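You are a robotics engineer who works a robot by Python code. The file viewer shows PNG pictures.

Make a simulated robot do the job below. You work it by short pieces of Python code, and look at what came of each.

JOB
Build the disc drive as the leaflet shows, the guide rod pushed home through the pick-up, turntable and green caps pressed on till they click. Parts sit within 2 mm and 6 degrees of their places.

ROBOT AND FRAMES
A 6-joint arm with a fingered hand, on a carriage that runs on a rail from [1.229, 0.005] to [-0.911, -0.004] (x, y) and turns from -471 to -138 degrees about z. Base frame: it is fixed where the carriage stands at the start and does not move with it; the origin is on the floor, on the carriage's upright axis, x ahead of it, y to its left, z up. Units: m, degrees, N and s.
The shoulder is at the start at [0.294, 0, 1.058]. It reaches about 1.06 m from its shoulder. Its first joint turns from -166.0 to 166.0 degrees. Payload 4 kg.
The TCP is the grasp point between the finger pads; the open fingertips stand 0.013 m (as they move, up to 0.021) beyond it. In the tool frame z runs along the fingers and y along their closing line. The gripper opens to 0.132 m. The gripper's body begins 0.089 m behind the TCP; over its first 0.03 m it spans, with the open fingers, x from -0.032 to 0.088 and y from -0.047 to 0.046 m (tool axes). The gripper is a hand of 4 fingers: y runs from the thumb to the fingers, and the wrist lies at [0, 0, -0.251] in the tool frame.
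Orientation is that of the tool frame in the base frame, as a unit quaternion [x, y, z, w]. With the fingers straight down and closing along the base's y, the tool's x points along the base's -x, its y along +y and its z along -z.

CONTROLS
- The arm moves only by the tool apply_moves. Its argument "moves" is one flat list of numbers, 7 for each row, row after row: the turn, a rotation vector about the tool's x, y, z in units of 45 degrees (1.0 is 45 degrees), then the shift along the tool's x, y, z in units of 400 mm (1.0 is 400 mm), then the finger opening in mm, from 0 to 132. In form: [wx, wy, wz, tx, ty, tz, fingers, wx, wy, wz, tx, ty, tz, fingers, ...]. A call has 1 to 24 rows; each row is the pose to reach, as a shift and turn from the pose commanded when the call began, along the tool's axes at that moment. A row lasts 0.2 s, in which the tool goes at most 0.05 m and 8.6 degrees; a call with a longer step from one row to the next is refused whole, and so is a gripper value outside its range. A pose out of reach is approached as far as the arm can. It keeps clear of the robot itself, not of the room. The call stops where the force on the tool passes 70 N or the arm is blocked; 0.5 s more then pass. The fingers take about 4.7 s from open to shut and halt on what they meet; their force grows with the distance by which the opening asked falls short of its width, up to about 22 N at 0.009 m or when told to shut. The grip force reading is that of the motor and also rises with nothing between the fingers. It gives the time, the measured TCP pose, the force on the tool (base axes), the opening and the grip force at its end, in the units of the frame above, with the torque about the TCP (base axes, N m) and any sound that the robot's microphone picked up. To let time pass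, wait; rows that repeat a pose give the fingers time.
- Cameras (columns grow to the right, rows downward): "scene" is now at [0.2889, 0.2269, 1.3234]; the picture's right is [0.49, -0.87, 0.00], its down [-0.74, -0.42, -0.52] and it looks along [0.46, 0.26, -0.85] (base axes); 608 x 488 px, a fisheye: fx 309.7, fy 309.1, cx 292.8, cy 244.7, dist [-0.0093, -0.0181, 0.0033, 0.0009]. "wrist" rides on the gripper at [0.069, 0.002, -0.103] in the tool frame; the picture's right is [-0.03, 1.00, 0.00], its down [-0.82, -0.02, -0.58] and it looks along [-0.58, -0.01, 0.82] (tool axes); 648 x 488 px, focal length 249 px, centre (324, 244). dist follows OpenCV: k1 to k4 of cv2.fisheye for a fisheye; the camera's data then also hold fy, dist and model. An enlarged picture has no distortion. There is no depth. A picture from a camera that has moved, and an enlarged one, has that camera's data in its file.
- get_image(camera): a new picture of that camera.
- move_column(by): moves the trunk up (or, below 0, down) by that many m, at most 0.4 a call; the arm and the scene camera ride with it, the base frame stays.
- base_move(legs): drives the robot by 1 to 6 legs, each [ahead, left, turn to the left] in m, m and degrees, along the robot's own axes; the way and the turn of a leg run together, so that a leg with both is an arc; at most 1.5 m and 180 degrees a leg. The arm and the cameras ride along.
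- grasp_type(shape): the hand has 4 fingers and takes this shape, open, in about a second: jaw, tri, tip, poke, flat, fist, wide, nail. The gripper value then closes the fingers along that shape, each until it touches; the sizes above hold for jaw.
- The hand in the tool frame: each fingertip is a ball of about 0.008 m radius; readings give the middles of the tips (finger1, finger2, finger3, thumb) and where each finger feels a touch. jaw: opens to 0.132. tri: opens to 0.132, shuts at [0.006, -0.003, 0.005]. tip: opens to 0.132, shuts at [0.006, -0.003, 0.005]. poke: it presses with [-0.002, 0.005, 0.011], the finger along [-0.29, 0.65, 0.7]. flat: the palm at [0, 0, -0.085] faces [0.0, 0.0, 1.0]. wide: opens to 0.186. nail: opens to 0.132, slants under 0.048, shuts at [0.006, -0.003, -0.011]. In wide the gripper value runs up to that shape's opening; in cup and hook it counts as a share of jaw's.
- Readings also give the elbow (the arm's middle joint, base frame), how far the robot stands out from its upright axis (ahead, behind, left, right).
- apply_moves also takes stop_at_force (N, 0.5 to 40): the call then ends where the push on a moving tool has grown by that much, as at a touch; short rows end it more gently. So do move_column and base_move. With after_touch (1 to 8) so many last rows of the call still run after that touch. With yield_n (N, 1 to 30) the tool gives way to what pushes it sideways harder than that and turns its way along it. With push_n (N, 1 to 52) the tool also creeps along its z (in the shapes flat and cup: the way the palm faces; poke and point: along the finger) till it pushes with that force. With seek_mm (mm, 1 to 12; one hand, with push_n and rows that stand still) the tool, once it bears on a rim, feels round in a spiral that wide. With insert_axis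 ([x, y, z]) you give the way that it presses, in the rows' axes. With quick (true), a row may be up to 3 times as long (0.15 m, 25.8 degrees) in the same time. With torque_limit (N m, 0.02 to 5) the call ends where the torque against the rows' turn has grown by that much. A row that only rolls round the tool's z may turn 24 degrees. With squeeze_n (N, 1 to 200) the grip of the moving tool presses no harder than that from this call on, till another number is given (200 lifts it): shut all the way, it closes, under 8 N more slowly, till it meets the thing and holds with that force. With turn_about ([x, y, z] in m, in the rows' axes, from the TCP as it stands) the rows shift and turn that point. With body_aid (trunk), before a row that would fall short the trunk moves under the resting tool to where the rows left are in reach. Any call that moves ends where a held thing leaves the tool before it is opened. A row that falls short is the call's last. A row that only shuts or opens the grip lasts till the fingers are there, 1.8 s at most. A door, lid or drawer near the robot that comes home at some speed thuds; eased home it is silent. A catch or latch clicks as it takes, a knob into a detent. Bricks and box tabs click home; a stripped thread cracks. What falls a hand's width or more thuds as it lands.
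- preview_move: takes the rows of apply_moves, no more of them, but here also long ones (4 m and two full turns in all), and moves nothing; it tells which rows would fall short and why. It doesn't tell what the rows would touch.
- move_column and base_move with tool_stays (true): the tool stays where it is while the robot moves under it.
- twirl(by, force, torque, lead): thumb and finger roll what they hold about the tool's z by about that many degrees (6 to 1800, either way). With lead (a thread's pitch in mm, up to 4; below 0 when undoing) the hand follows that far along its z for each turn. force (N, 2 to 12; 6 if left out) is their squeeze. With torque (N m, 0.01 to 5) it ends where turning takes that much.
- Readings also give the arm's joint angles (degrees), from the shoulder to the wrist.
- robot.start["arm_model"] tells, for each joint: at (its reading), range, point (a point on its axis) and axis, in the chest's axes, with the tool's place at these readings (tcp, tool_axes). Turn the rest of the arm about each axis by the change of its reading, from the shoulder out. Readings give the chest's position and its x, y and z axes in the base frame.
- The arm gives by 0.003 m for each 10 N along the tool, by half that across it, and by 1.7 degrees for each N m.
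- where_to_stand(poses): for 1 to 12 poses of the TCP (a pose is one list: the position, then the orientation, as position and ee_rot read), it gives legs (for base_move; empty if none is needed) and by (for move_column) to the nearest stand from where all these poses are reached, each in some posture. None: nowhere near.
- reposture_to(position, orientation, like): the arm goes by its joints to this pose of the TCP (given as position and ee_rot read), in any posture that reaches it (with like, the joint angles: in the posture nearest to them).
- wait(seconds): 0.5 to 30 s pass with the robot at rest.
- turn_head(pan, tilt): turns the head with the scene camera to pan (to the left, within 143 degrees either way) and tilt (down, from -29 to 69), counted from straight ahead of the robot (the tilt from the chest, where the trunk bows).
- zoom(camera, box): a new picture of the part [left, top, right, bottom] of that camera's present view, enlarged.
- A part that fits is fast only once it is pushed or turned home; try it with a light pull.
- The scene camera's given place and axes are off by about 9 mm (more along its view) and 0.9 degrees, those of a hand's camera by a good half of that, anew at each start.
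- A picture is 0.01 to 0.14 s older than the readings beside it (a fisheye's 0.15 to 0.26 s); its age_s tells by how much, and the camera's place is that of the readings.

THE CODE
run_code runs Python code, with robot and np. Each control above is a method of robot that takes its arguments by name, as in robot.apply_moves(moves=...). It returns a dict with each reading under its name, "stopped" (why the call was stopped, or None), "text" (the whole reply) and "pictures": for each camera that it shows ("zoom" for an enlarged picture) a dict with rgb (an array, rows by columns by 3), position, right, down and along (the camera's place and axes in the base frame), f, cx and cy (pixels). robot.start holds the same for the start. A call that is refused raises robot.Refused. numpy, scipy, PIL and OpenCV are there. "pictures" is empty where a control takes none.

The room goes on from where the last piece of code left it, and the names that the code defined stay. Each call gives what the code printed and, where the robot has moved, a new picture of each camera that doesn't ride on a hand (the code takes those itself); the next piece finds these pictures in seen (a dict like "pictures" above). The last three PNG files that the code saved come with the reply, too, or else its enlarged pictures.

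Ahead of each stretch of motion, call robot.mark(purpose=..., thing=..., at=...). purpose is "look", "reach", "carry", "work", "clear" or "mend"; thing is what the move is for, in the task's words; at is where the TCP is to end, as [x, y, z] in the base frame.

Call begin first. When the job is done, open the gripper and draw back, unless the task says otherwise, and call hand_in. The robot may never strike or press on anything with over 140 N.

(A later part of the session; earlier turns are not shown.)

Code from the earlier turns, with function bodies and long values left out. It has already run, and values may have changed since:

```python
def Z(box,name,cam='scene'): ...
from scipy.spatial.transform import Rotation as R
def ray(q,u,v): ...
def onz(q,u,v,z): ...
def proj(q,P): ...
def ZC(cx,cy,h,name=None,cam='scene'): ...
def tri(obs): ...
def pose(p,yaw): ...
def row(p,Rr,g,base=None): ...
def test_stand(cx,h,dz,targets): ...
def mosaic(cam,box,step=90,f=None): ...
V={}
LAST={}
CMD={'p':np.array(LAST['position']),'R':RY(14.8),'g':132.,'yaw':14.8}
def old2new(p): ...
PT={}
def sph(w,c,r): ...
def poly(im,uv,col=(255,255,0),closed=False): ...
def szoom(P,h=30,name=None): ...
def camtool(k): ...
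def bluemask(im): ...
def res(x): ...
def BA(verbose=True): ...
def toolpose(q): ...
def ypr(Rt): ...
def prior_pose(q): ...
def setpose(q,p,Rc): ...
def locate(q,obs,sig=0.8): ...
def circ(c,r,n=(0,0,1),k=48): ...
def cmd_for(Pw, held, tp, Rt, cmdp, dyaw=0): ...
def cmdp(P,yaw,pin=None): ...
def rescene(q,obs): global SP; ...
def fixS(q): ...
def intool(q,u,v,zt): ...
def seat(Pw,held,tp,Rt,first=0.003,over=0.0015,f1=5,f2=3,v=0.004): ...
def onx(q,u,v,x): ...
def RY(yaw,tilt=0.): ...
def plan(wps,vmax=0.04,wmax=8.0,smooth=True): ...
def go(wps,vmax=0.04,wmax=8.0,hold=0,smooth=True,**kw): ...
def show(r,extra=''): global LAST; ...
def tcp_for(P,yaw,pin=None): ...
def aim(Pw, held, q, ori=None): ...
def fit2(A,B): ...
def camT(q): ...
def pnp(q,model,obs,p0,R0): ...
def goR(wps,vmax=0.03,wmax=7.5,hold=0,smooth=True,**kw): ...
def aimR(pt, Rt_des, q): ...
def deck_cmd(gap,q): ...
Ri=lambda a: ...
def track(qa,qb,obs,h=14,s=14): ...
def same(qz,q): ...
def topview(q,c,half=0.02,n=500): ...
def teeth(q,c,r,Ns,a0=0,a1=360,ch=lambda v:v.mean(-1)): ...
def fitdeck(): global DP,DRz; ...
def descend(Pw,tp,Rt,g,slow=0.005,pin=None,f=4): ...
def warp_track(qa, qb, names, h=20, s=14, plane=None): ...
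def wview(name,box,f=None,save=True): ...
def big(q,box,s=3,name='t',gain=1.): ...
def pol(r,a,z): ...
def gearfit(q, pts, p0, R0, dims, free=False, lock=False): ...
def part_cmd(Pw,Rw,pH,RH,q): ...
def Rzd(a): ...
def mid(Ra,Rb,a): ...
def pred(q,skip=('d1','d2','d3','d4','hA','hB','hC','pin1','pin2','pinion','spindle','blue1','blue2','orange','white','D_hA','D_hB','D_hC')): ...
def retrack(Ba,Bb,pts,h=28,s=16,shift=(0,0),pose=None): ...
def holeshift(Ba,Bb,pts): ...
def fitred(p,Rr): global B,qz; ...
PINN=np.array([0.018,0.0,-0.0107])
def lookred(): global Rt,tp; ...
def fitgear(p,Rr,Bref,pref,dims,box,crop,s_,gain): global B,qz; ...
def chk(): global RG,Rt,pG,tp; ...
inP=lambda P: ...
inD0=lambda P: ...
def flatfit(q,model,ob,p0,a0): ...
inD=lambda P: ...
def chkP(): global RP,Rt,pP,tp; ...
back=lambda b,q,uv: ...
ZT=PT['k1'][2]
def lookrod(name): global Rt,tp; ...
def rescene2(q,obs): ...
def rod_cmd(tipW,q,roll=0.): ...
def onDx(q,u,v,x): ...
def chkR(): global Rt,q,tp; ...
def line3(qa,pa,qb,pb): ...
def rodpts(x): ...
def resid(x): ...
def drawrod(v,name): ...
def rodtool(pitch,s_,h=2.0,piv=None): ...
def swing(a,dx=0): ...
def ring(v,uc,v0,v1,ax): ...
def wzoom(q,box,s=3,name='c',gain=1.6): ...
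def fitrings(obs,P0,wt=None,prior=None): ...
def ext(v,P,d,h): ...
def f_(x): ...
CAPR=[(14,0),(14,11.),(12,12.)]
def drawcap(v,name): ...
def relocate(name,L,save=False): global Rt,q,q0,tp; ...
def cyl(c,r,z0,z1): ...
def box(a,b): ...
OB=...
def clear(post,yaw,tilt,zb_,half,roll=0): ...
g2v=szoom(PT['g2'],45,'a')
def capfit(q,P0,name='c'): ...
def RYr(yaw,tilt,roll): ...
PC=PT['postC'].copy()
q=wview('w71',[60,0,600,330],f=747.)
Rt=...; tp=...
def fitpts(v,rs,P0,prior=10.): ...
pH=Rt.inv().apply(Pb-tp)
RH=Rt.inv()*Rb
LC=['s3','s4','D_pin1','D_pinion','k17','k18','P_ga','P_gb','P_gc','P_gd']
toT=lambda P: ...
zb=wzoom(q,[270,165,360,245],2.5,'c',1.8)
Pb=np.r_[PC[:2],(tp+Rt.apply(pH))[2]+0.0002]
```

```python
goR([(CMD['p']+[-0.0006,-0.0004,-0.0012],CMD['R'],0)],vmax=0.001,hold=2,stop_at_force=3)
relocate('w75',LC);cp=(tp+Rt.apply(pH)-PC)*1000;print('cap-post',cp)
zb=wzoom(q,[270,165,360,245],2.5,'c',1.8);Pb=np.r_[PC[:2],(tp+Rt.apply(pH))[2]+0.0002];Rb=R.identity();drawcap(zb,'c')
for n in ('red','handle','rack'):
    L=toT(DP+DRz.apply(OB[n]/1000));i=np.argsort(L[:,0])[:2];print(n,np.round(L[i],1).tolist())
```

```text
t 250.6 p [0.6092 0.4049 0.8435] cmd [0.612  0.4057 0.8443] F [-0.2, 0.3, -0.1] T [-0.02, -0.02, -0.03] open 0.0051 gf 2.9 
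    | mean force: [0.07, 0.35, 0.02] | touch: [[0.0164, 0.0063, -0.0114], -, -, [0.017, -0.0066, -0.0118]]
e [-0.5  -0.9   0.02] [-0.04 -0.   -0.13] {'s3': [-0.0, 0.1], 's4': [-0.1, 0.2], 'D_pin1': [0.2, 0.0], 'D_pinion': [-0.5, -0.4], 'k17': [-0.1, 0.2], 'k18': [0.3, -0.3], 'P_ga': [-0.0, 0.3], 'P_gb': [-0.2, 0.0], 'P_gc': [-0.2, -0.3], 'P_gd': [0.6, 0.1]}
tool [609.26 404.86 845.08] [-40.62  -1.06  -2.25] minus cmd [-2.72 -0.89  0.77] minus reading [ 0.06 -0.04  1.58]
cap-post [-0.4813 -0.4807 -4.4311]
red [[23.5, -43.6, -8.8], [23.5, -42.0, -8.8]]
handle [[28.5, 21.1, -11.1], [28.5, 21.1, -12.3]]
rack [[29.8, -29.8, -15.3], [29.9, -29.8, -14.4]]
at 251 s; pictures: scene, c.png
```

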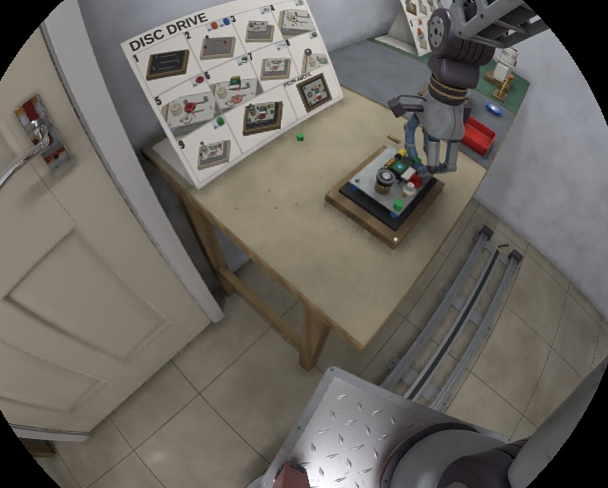

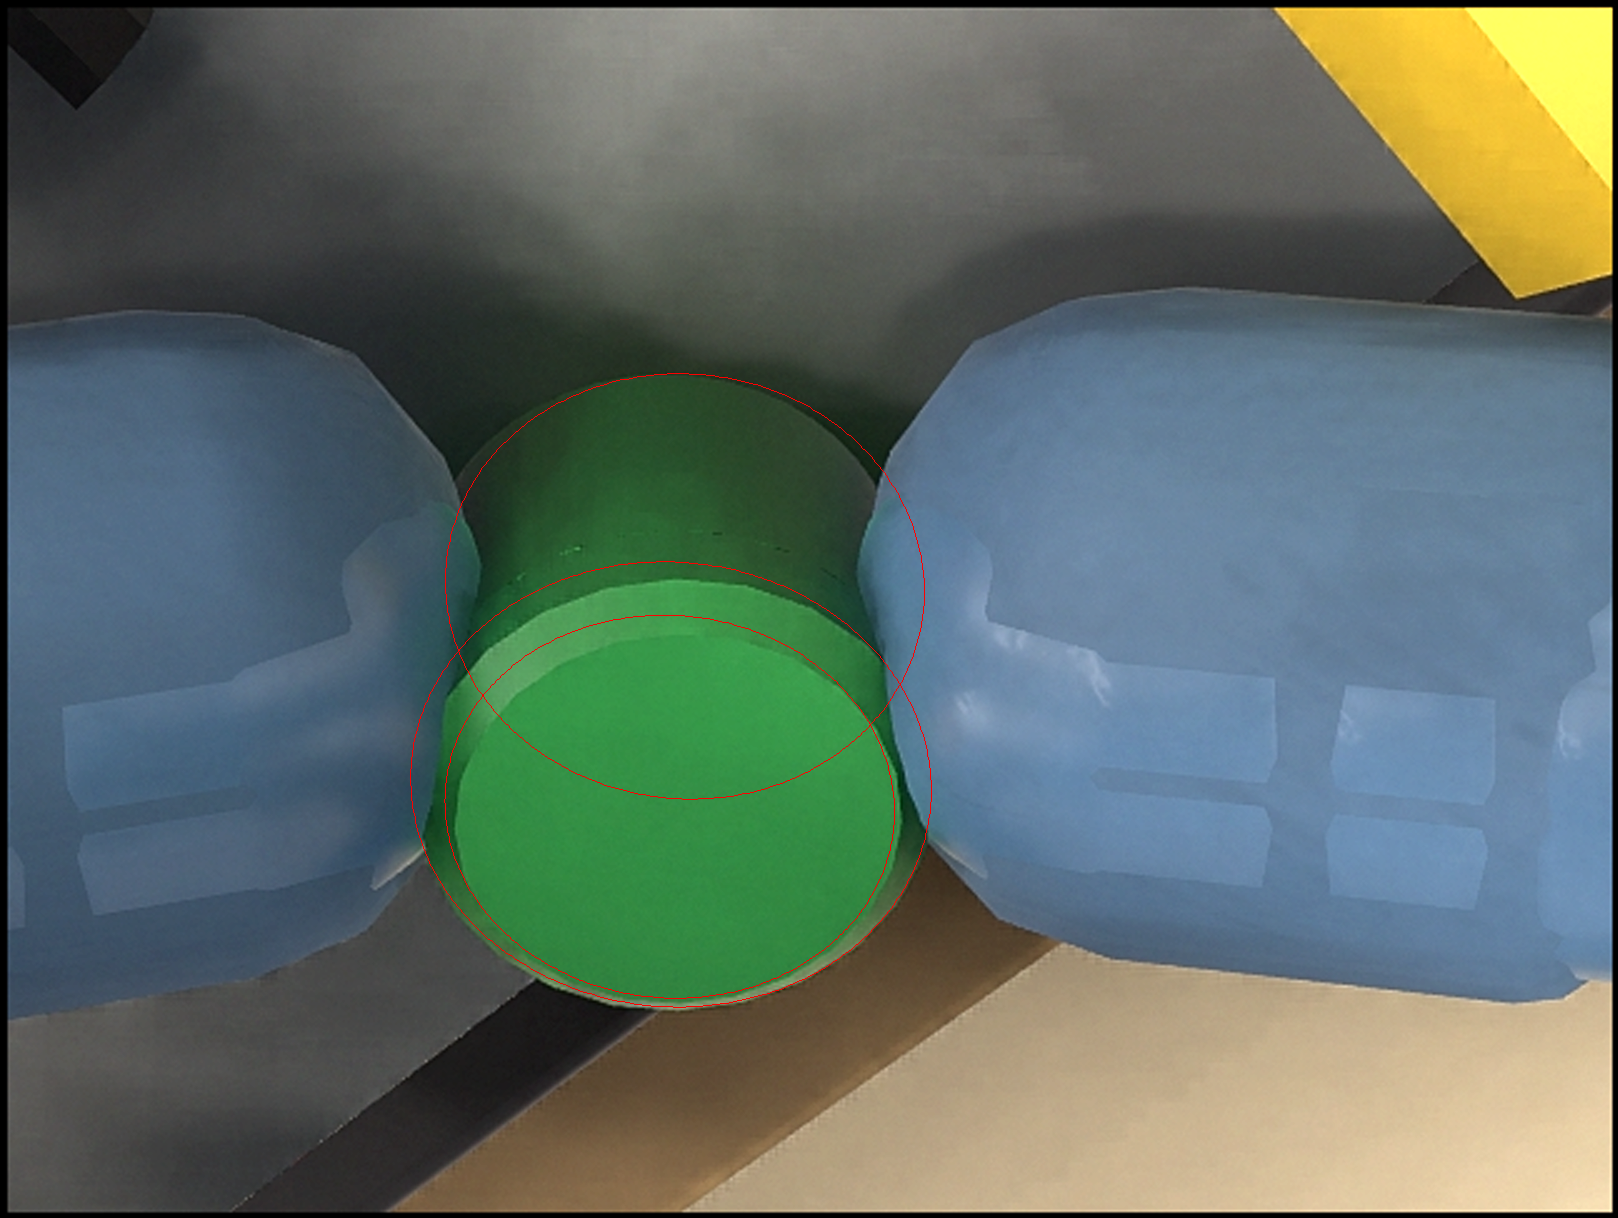

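```python
c=CMD['p'].copy();away=np.array([0.76,-0.65,0])
robot.mark(purpose='work',thing='green cap',at=[float(x) for x in PC+[0,0,0.0045]-Rt.apply([0.018,0,-0.003])])
goR([(c+[0,0,0.0003],CMD['R'],17)],hold=2)
goR([(c+0.0008*away+[0,0,0.004],CMD['R'],17),(c+0.0014*away+[0,0,0.0145],CMD['R'],17)],vmax=0.005,hold=1)
relocate('w76',LC,True);print('nail-post',(tp+Rt.apply([0.018,0,-0.003])-PC)*1000)
B=capfit(q,PC-[0,0,0.0056])
```

```text
t 252.4 p [0.6091 0.4047 0.8435] cmd [0.612  0.4057 0.8446] F [-0.4, 0.3, -1.3] T [0.01, 0.02, -0.04] open 0.0158 gf 0.1 
    | mean force: [-0.22, 0.24, -0.01]
t 253.4 p [0.6099 0.4058 0.8589] cmd [0.613  0.4048 0.8588] F [0.0, -0.2, -0.9] T [0.01, 0.02, -0.01] open 0.0158 gf 0.1 
e [-1.47  1.49 -0.14] [ 0.03  0.04 -0.03] {'s3': [-0.1, -0.0], 'D_pin1': [-0.0, -0.4], 'k17': [0.1, -0.2], 'k18': [-0.1, 0.0], 'P_gb': [-0.0, 0.1], 'P_gc': [0.1, 0.4]}
tool [610.72 404.74 859.03] [-40.64  -1.04  -2.29] minus cmd [-2.32 -0.1   0.23] minus reading [ 0.82 -1.06  0.13]
nail-post [0.1176 0.7772 8.9455]
free [ 0.06 -0.42 -0.12] 6.7
on plane [ 0.02 -0.38 -0.26] 6.6
at 253 s; pictures: scene, w76.png
```

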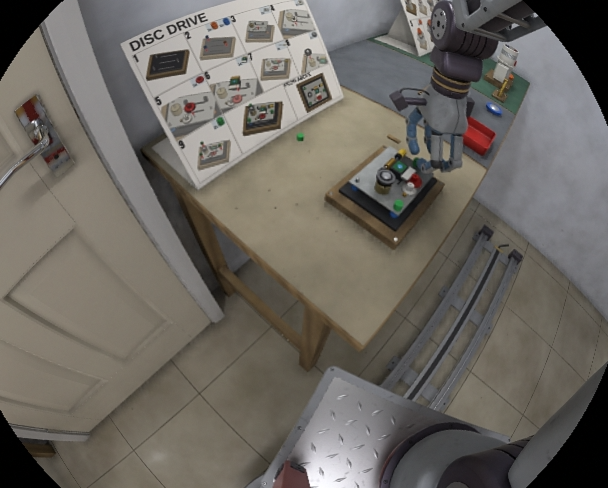

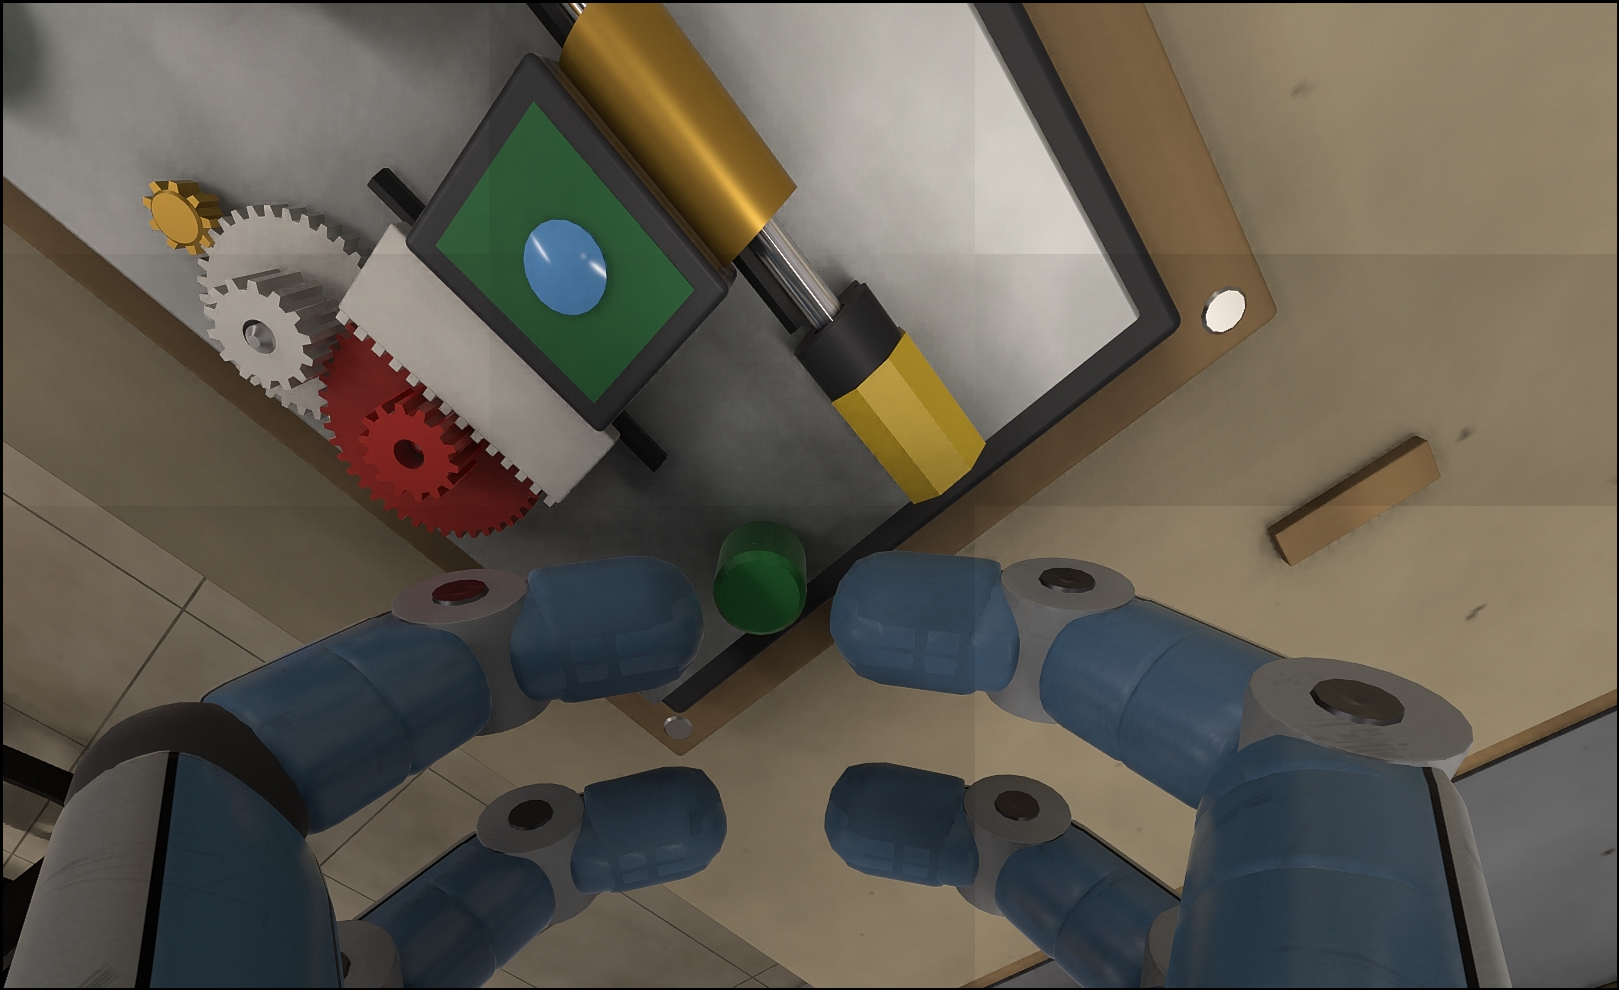

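```python
c=CMD['p']+[0,-0.0006,-0.0005]
goR([(c,CMD['R'],0)],hold=3,squeeze_n=8)
goR([(c+[0,0,-0.0095],CMD['R'],0)],vmax=0.0012,hold=1,stop_at_force=10)
relocate('w77',LC);print('nail-post',(tp+Rt.apply([0.018,0,-0.003])-PC)*1000)
v=V['w68'];v2=V['w69']
for a,b in [((1416,320),(1540,346)),((1462,246),(1611,259))]: print(tri([(v,*a),(v2,*b)]))
print(tri([(v,1416,320),(g2v,581,57)]),tri([(v,1462,246),(g2v,561,48)]))
print([onz(g2v,*uv,ZT+0.004) for uv in [(0,449),(290,253),(581,57)]])
```

```text
t 255.0 p [0.611  0.4034 0.8585] cmd [0.613  0.4042 0.8583] F [-0.7, 0.2, 0.1] T [0.0, -0.01, -0.01] open 0.0002 gf 2.7 
    | mean force: [0.01, -0.06, -0.25]
t 257.3 p [0.6114 0.4041 0.8534] cmd [0.613  0.4042 0.8532] F [-0.6, -0.4, 2.6] T [0.04, -0.01, 0.0] open 0.0002 gf 8.3 STOP stopped in row 9: the force on the tool changed by as much as was asked; the commanded pose now lies on the row's line, as far along as the tool got
    | heard: snap | stopped in row 9: the force on the tool changed by as much as was asked; the commanded pose now lies on the row's line, as far along as the tool got
e [-1.11  1.05 -0.01] [-0.   -0.08 -0.05] {'s3': [-0.1, -0.1], 's4': [-0.2, 0.1], 'D_pin1': [-0.1, -0.4], 'D_pinion': [0.2, -0.1], 'k17': [-0.1, -0.2], 'k18': [0.2, 0.1], 'P_gb': [0.2, -0.2], 'P_gc': [-0.0, 0.4], 'P_gd': [-0.1, 0.2]}
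tool [610.83 403.94 854.51] [-40.64  -0.85  -1.9 ] minus cmd [-2.21 -0.29  1.29] minus reading [-0.57 -0.16  1.11]
nail-post [ 0.2359 -0.0283  4.5462]
(array([0.7309, 0.6742, 0.8063]), array([0., 0.]))
(array([0.7214, 0.6774, 0.8132]), array([0., 0.]))
(array([0.7297, 0.673 , 0.8084]), array([0.2, 0.2])) (array([0.7209, 0.6767, 0.8142]), array([0.1, 0.1]))
[array([0.4331, 0.675 , 0.8062]), array([0.5695, 0.675 , 0.8062]), array([0.7328, 0.6747, 0.8062])]
at 257 s; pictures: scene, 1271_zoom.png, 1272_zoom.png, 1273_zoom.png
```

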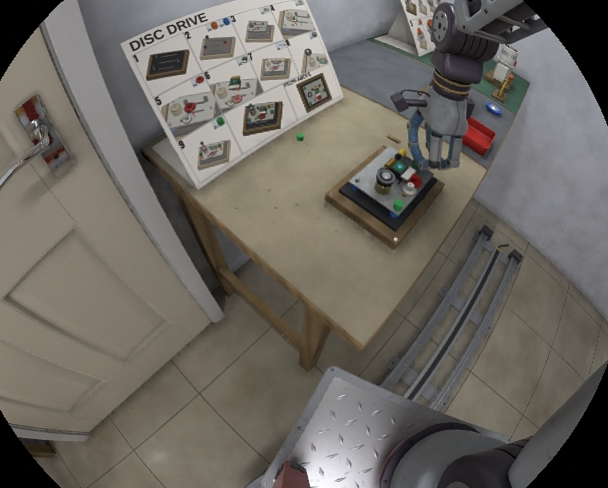

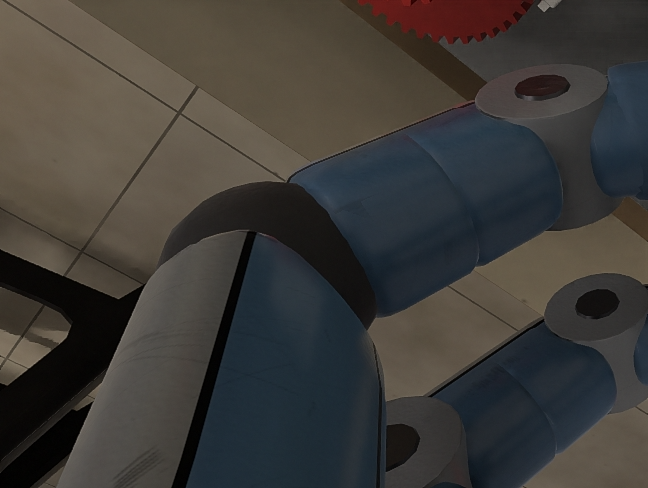

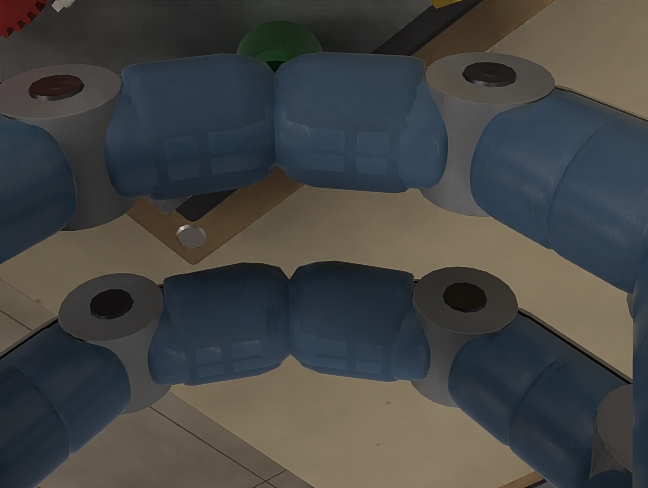

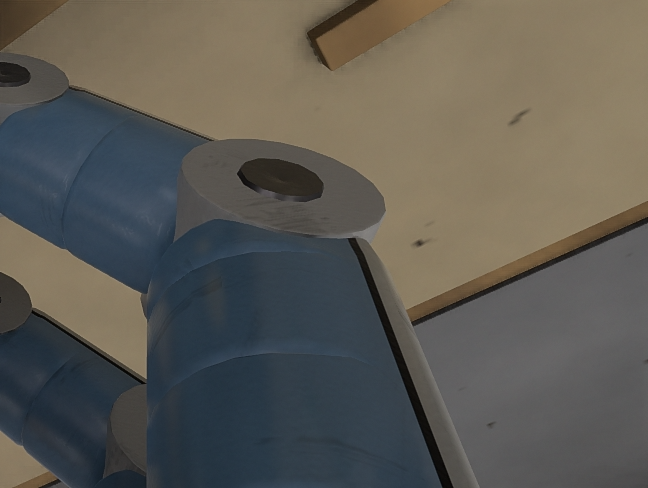

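```python
OB['turn']=cyl((16,0),15,26,30.2);OB['motor']=np.vstack([cyl((16,0),13,0,8),cyl((16,0),13,10,17)])
PB=PT['postB'].copy()
for yaw in (-195,-200,-203,-206,-210): print(yaw,clear(inD(PB),yaw,1,2.5,16.5),clear(inD(PB),yaw,1,14,16.5))
O2=(-90,1);G2=np.r_[PT['g2'][:2],ZT+0.0086]
for yb in (-200,-203,-206,-210):
    mv=row(CMD['p']+[0,0,0.03],CMD['R'],24)+row(cmdp(G2,O2,PINN),RY(*O2),24)+row(cmdp(PB+[0,0.05,0.02],(-150,1),PINN),RY(-150,1),24)+row(cmdp(PB,(yb,1),PINN),RY(yb,1),24)
    print(yb,robot.preview_move(moves=mv)['text'].split('fingertips')[0])
lf=szoom(np.array([0.7,0.72,0.9]),60,'a')
full=fixS(dict(seen['scene']))
for uv in [(343,98),(325,45),(311,2)]:
    d=ray(full,*uv);o=np.array(full['position']);print(uv,o+d*(0.7309-o[0])/d[0])
```

```text
-195 {'turn': np.float64(-0.3), 'motor': np.float64(1.7)} {'turn': np.float64(-0.3), 'motor': np.float64(1.9)}
-200 {'turn': np.float64(2.6), 'motor': np.float64(4.5)} {'turn': np.float64(2.5), 'motor': np.float64(4.7)}
-203 {'turn': np.float64(4.4), 'motor': np.float64(6.0)} {'turn': np.float64(4.0), 'motor': np.float64(6.2)}
-206 {'turn': np.float64(6.2), 'motor': np.float64(7.5)} {'turn': np.float64(5.5), 'motor': np.float64(7.7)}
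-210 {'turn': np.float64(8.5), 'motor': np.float64(9.4)} {'turn': np.float64(7.4), 'motor': np.float64(9.6)}
-200 every row is in reach

-203 every row is in reach

-206 every row is in reach

-210 every row is in reach

(343, 98) [0.7309 0.6768 0.8047]
(325, 45) [0.7309 0.7426 0.9293]
(311, 2) [0.7309 0.7889 1.0327]
at 257 s; pictures: scene, a.png
```

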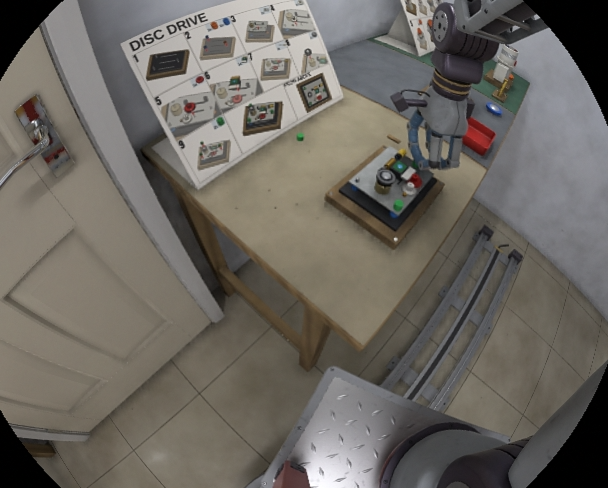

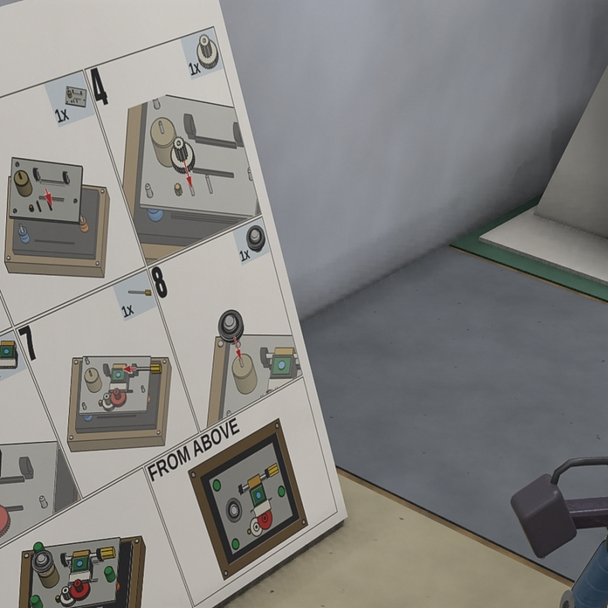

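```python
for uv in [(510,502),(539,557),(548,474),(556,470)]:
    d=Rt.inv().apply(ray(lf,*uv));o=toT(np.array(lf['position']))
    for y in (-12,12):
        p=o+d*(y-o[1])/d[1];h=8.3+(-11-p[2]);print(uv,np.round(p,1),'gap',round(36.2+0.48*(h-4.5)-(p[0]-18),1))
```

```text
(510, 502) [  99.9  -12.  -138.7] gap 17.4
(510, 502) [  89.    12.  -124.1] gap 21.3
(539, 557) [  80.7  -12.  -113.4] gap 24.5
(539, 557) [ 68.5  12.  -97.2] gap 28.9
(548, 474) [  87.5  -12.  -148.6] gap 34.5
(548, 474) [  75.9   12.  -134.7] gap 39.6
(556, 470) [  84.8  -12.  -149.9] gap 37.9
(556, 470) [  72.9   12.  -136.1] gap 43.2
at 257 s; pictures: none, as the robot has not moved
```

```python
OFF=np.array([-0.002,-0.0012,0.0006])
hov=cmdp(G2+[0,0,0.022],O2,PINN);c=CMD['p'].copy()
robot.mark(purpose='clear',thing='green cap',at=[float(x) for x in tp+[0,0,0.022]])
goR([(c+[0.0005,-0.0005,0.022],CMD['R'],0)],vmax=0.011)
robot.mark(purpose='reach',thing='green cap',at=[float(x) for x in tcp_for(G2,O2,PINN)])
goR([([0.602,0.45,0.884],RY(-50,2),14),([0.558,0.565,0.866],RY(-82,1),24),(hov,RY(*O2),24)],vmax=0.022,wmax=8,hold=2)
q=wview('w78',[60,0,600,330],f=747.);pred(q)
s1=szoom(PT['g2']+[0,0,0.06],60,'b')
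```

```text
t 258.4 p [0.6118 0.4033 0.8745] cmd [0.6135 0.4037 0.8752] F [0.0, 0.0, -0.4] T [-0.02, -0.01, 0.02] open 0.0002 gf 3.3 
t 261.5 p [0.5359 0.6214 0.8241] cmd [0.5389 0.6214 0.8218] F [0.3, -0.6, -0.2] T [0.05, 0.0, -0.04] open 0.023 gf 0.1 
    | mean force: [0.47, 0.03, -0.03]
{'g2': (774, 573), 'g3': (1563, 814), 'k3': (1381, 403), 'k7': (711, 606), 'k8': (565, 930), 'lens': (813, 901), 'ga': (845, 855), 'gb': (863, 926), 'gc': (782, 938), 'gd': (758, 870), 'k14': (990, 858), 'k15': (697, 731), 'k16': (1356, 609), 'k17': (1344, 952), 'k18': (1504, 969), 'm2': (1488, 600)}
at 261 s; pictures: scene, w78.png, b.png
```

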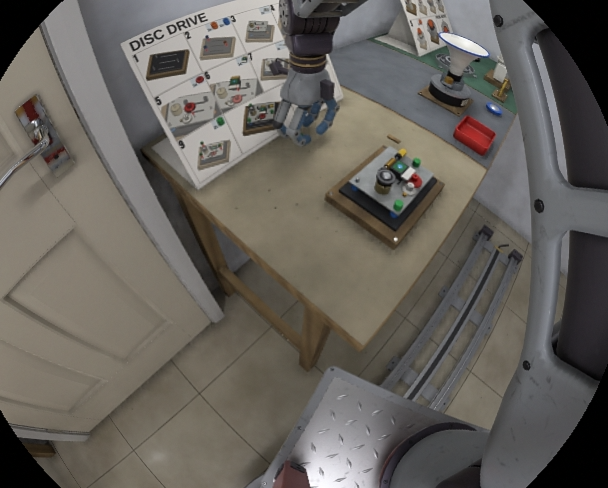

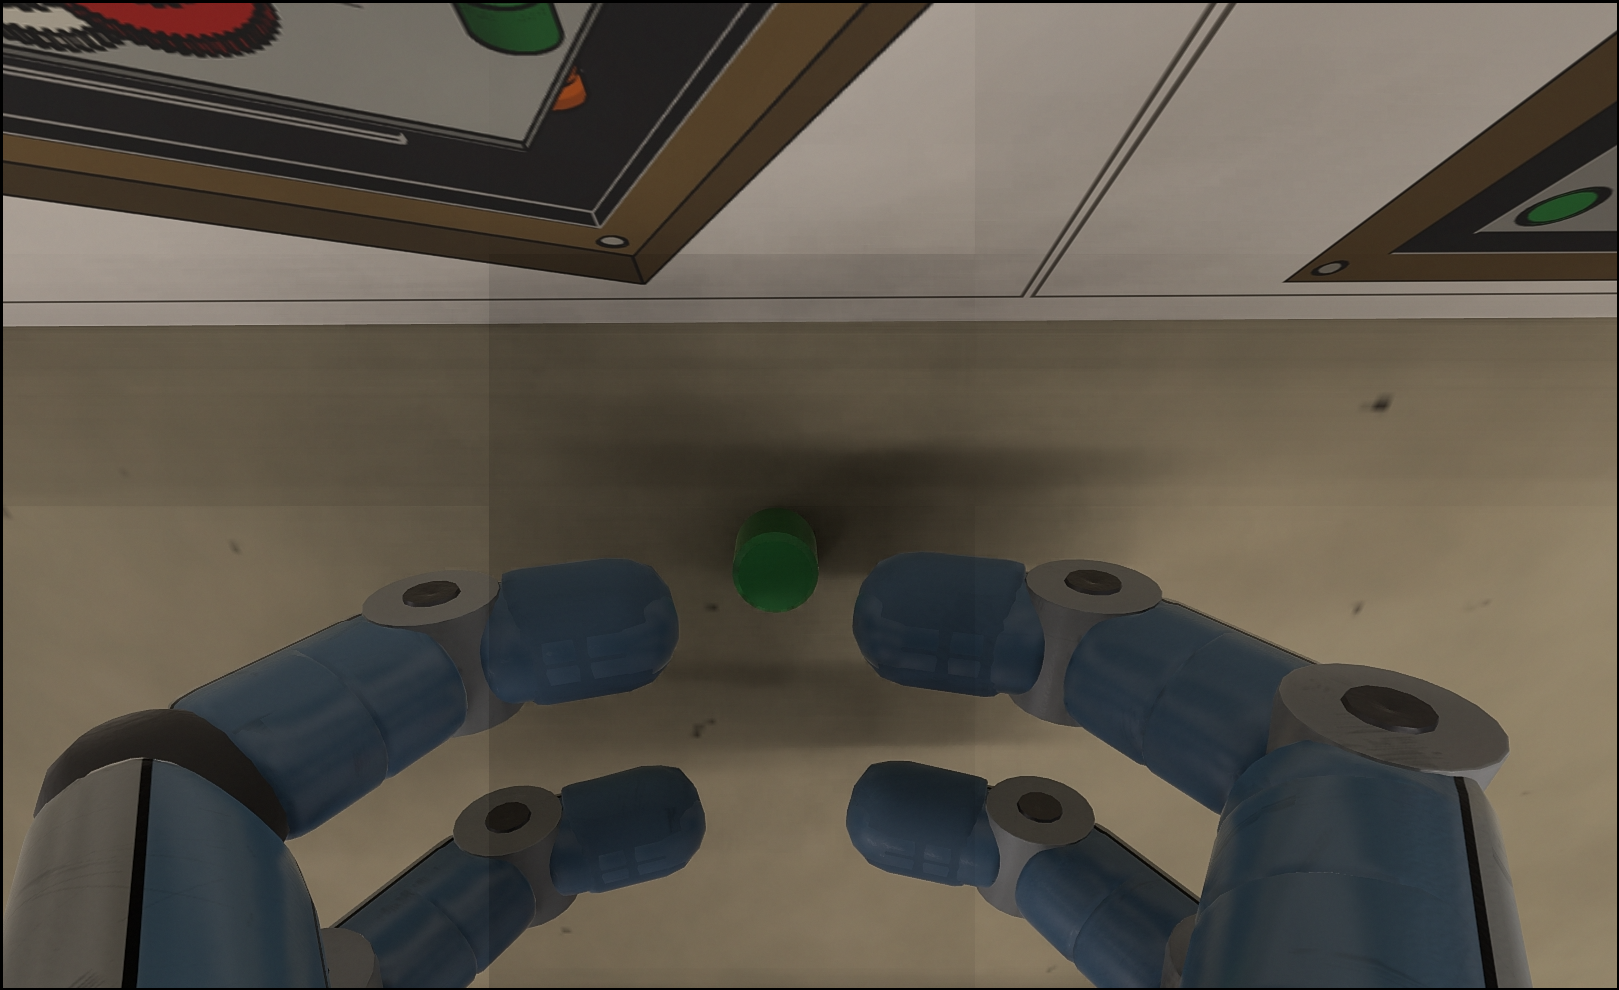

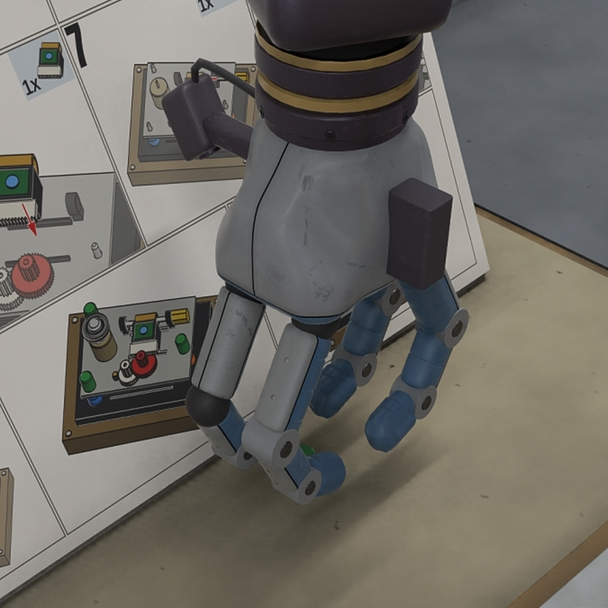

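```python
tp,Rt=locate(q,{'k3':(1381,404),'k7':(712,607),'k8':(566,931),'k15':(698,731),'k16':(1358,608),'m2':(1486,603)})
B2=capfit(q,np.r_[PT['g2'][:2],ZT]);print((tp+Rt.apply(PINN)-B2)*1000)
PT['m6']=onz(q,235,547,ZT)
pc=aim(B2+[-0.0003,-0.0003,0.0083],PINN,q);print((pc-CMD['p'])*1000);assert np.abs(pc-CMD['p'])[:2].max()<0.004
goR([(pc+[0,0,0.009],CMD['R'],24),(pc,CMD['R'],24)],vmax=0.004,hold=1,stop_at_force=2)
LG=['k3','k15','k16','m6','k7','m2']
relocate('w79',LG,True);B2=capfit(q,B2);print('cap in tool',Rt.inv().apply(B2+[0,0,0.008]-tp)*1000)
```

```text
e [-0.24  0.07  0.15] [ 0.02 -0.08  0.09] {'k3': [-0.2, 0.1], 'k7': [0.5, -0.1], 'k8': [-0.4, -0.4], 'k15': [-0.1, 0.4], 'k16': [-1.9, 1.8], 'm2': [1.9, -2.3]}
tool [535.56 622.07 824.02] [-89.47   0.01  -0.35] minus cmd [-3.31  0.71  2.17] minus reading [-0.34  0.67 -0.08]
free [-0.18 -0.5  -0.98] 11.3
on plane [-0.16 -0.08 -1.67] 11.0
[-1.311   1.8779 32.3746]
[  1.011   -2.1779 -24.0746]
t 263.3 p [0.5374 0.6203 0.8003] cmd [0.5399 0.6192 0.7978] F [0.3, -1.0, 0.7] T [0.06, 0.03, 0.02] open 0.023 gf 0.0 
e [ 0.15 -0.75 -0.33] [ 0.26  0.31 -0.11] {'k3': [0.2, -0.9], 'k15': [2.7, -11.3], 'k16': [-1.0, 4.3], 'm6': [-0.7, 0.9]}
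tool [537.1  619.87 799.09] [-89.61   0.36   0.01] minus cmd [-2.78  0.69  1.32] minus reading [-0.3  -0.43 -1.21]
free [ 0.51 -0.25 -0.72] 19.7
on plane [ 0.54  0.11 -1.92] 19.4
cap in tool [ 18.4989   0.2037 -11.1417]
at 263 s; pictures: scene, w79.png
```

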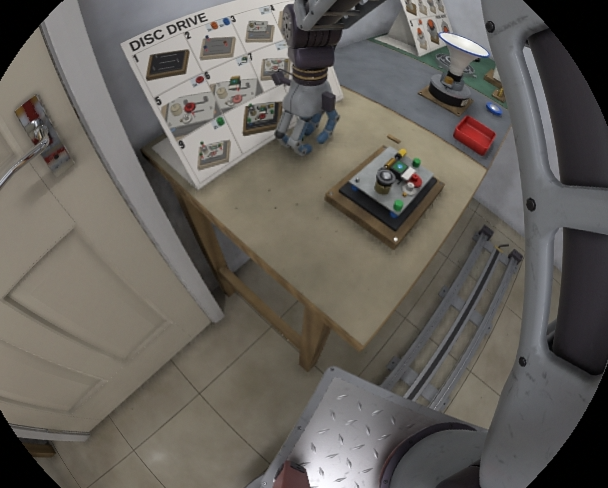

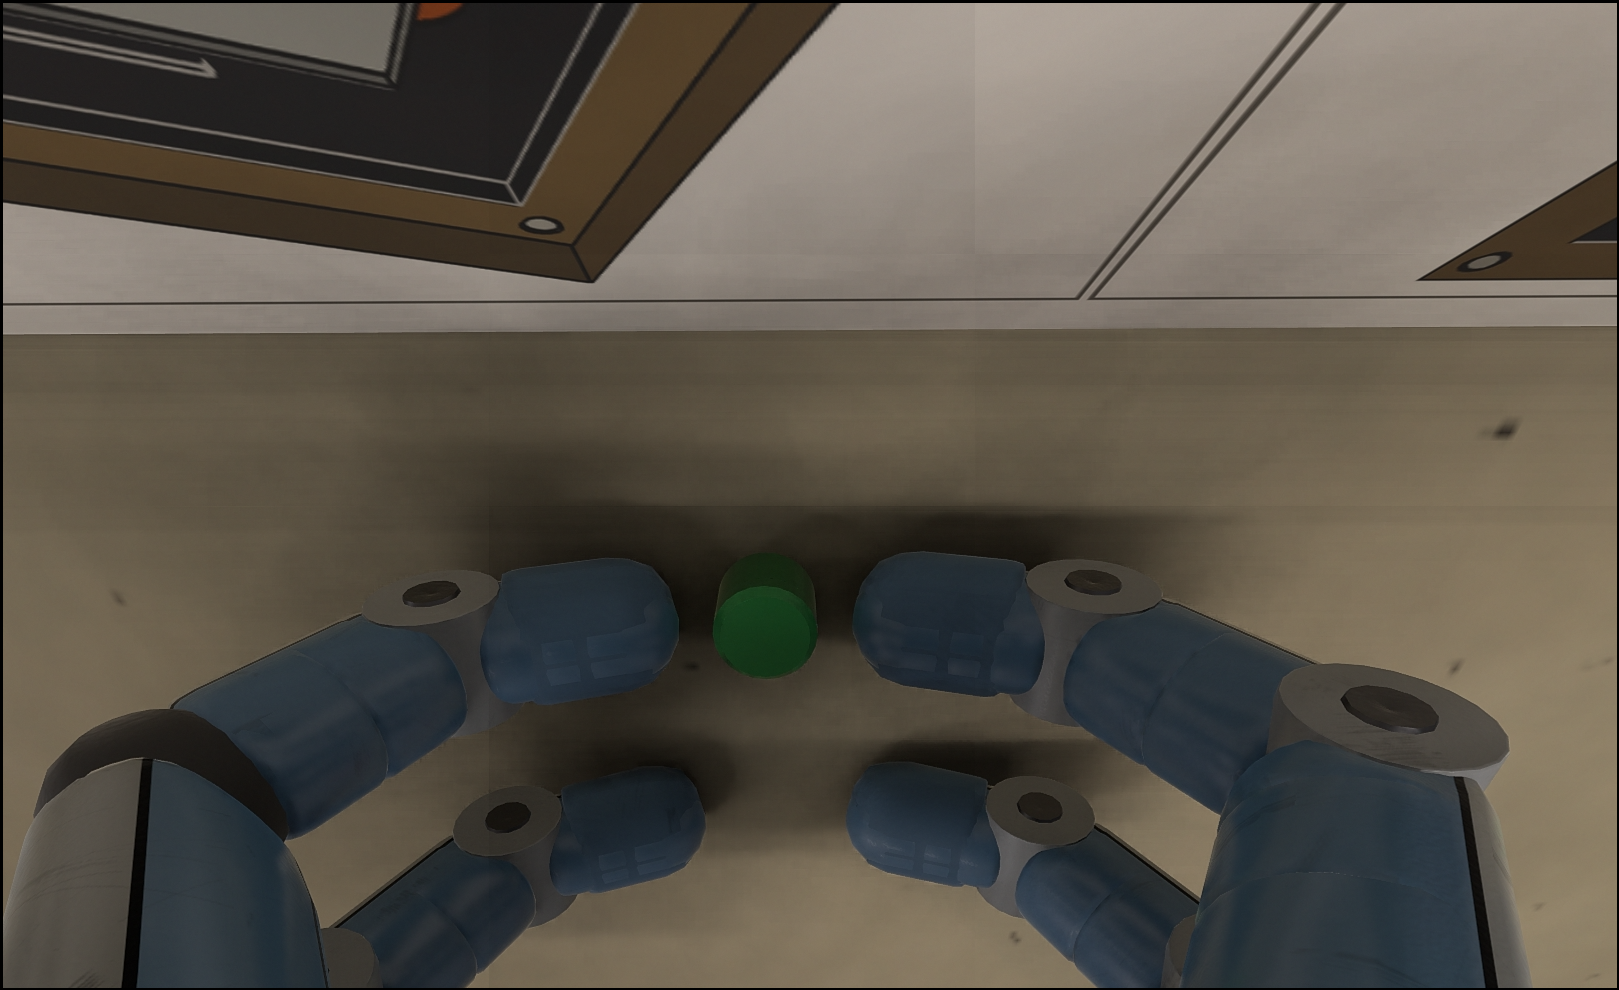

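```python
goR([(CMD['p'],CMD['R'],0)],hold=1,squeeze_n=5)
zb=wzoom(q,[270,165,360,245],2.5,'c',2.2);print(LAST['fingertips'])
```

```text
t 264.9 p [0.5374 0.6203 0.8004] cmd [0.5399 0.6192 0.7978] F [-0.3, 0.9, 0.1] T [-0.02, 0.02, -0.03] open 0.0061 gf 4.7 
    | mean force: [-0.11, -0.14, 0.4] | touch: [[0.0194, 0.0056, -0.0124], -, -, [0.0191, -0.0082, -0.012]]
[[0.018, 0.0114, -0.0113], [-0.0188, 0.0061, -0.0118], [-0.0182, -0.0063, -0.0122], [0.0181, -0.0133, -0.0112]]
at 265 s; pictures: scene, c.png
```

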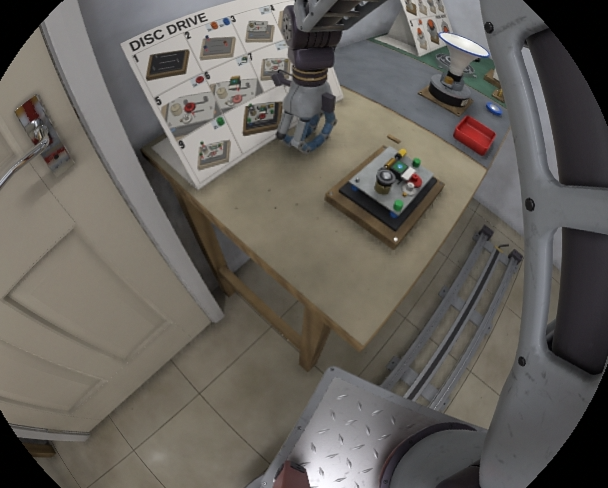

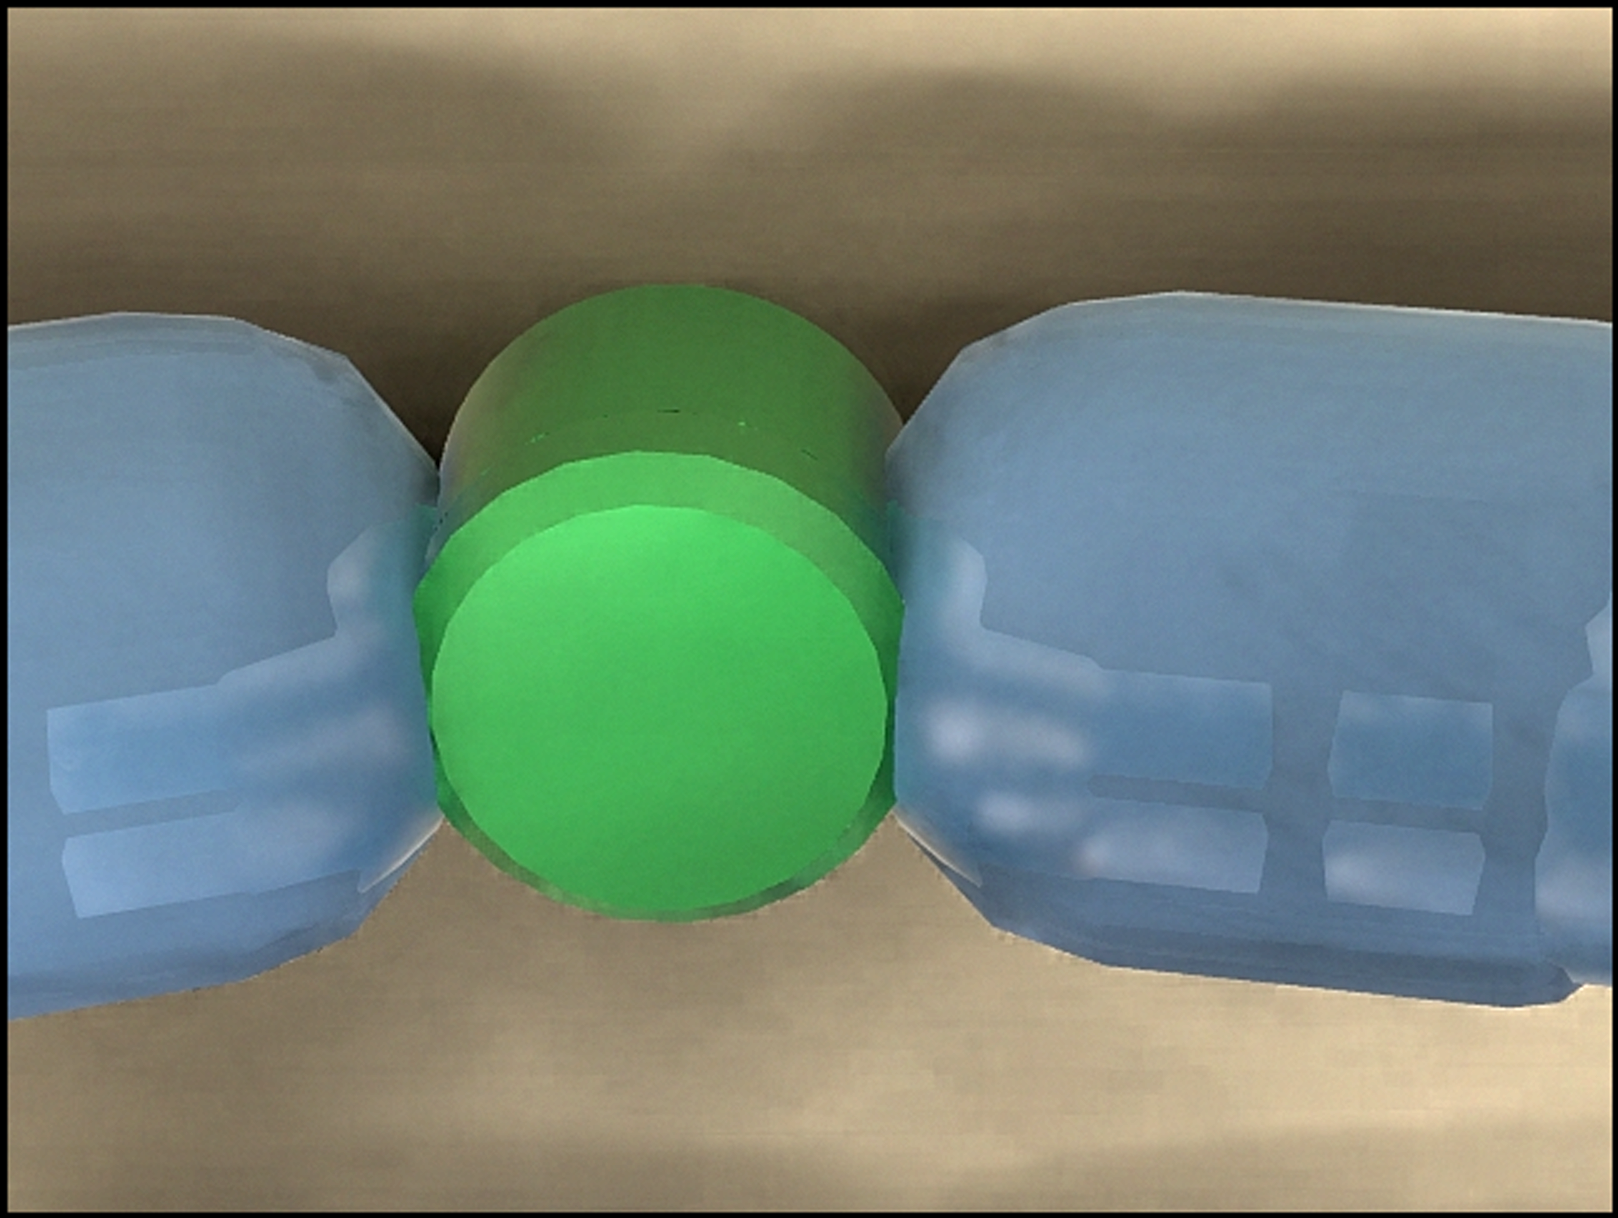

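```python
CP=list(zip(CAPR,[[(441,455),(500,346),(670,283),(800,320),(903,422)],[(428,568),(655,450),(890,578),(440,810),(892,805),(665,922)],[(431,705),(887,710),(655,505),(662,911)]]))
Pb,Rb=fitpts(zb,CP,B2);pH=Rt.inv().apply(Pb-tp);RH=Rt.inv()*Rb;print(pH*1000,RH.apply([0,0,1]))
OFF=np.array([-0.0018,0.0,0.0015])
cap_wp=[(B2+[-0.008,-0.035,0.042],-104),(PB+[-0.004,0.065,0.009],-172),(PB+[-0.012,0.018,0.009],-203),(PB+[0,0,0.006],-206)]
for (a,ya),(b,yb) in zip(cap_wp[:-1],cap_wp[1:]):
    for t in np.linspace(0,1,5):
        P=inD(a+(b-a)*t);print(np.round(P),round(ya+(yb-ya)*t),clear(P,ya+(yb-ya)*t,0,P[2],12.5))
c=CMD['p'].copy()
robot.mark(purpose='carry',thing='green cap',at=[float(x) for x in tcp_for(PB-[0,0,0.005],(-206,0),pH)])
goR([(c+[0,-0.0005,0.007],CMD['R'],0),(c+[-0.001,-0.005,0.018],CMD['R'],0)],vmax=0.007)
assert 'touch' in LAST and LAST['opening']>0.003
assert all(min(list(clear(inD(a+(b-a)*t),ya+(yb-ya)*t,0,inD(a+(b-a)*t)[2],12.5).values())+[99])>4 for (a,ya),(b,yb) in zip(cap_wp[:-1],cap_wp[1:]) for t in np.linspace(0,1,5))
goR([(cmdp(P,(y,0),pH),RY(y,0),0) for P,y in cap_wp],vmax=0.014,wmax=7.5,hold=2)
q=wview('w80',[60,0,600,330],f=747.);pred(q);print(LAST['joint angles'])
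zb=wzoom(q,[270,165,360,245],2.5,'c',1.8)
```

```text
tilt [ 0.2  -0.98] res [-0.4  1.6 -0.  -1.8  1.5 -0.1  0.7 -0.5 -0.4 -0.4 -0.  -0.6  0.  -0.2  0.6  0.  -0.1]
[19.0499  0.0776 -3.9492] [-0.0032 -0.0233 -0.9997]
[ 45. 175.  -0.] -104 {}
[ 33. 157.   4.] -121 {}
[ 21. 139.   8.] -138 {}
[  9. 121.  12.] -155 {}
[ -3. 103.  17.] -172 {}
[ -3. 103.  17.] -172 {}
[-5. 92. 17.] -180 {}
[-7. 80. 17.] -188 {}
[-9. 68. 17.] -195 {}
[-11.  56.  17.] -203 {}
[-11.  56.  17.] -203 {}
[-8. 52. 16.] -204 {}
[-5. 47. 15.] -204 {}
[-2. 43. 14.] -205 {'turn': np.float64(10.1)}
[ 1. 38. 14.] -206 {'turn': np.float64(5.8), 'motor': np.float64(7.8)}
t 266.0 p [0.5352 0.6138 0.8165] cmd [0.5389 0.6142 0.8158] F [-1.1, -0.2, -0.2] T [0.01, 0.0, -0.02] open 0.0061 gf 5.4 
    | touch: [[0.0199, 0.007, -0.012], -, -, [0.0182, -0.0079, -0.012]]
t 270.0 p [0.4672 0.4732 0.8547] cmd [0.4704 0.4748 0.8529] F [0.4, -0.5, 0.0] T [0.01, -0.01, -0.03] open 0.0061 gf 4.6 
    | mean force: [0.33, -0.13, 0.2] | touch: [[0.0195, 0.0062, -0.0124], -, -, [0.0177, -0.0086, -0.0126]]
{'k1': (983, 711), 'k5': (1047, 962), 'k6': (1268, 728), 'k7': (77, 644), 'k8': (502, 638), 'lens': (119, 477), 'postA': (1315, 326), 'postB': (754, 591), 'red': (1347, 676), 's1': (1388, 415), 's2': (727, 702), 'r3a': (705, 447), 'D_d1': (1360, 363), 'D_d2': (732, 647), 'D_spindle': (994, 394), 'D_pinion': (1224, 64), 'k12': (1232, 562), 'k13': (1087, 668), 'red2': (1321, 697), 'ga': (44, 477), 'gb': (97, 394), 'gc': (202, 478), 'gd': (146, 551), 'k15': (177, 612), 'P_ga': (749, 7), 'm6': (312, 878)}
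[-42.5, 18.6, 0.0, 117.4, 0.5, 43.4, 172.7]
at 270 s; pictures: scene, w80.png, c.png
```

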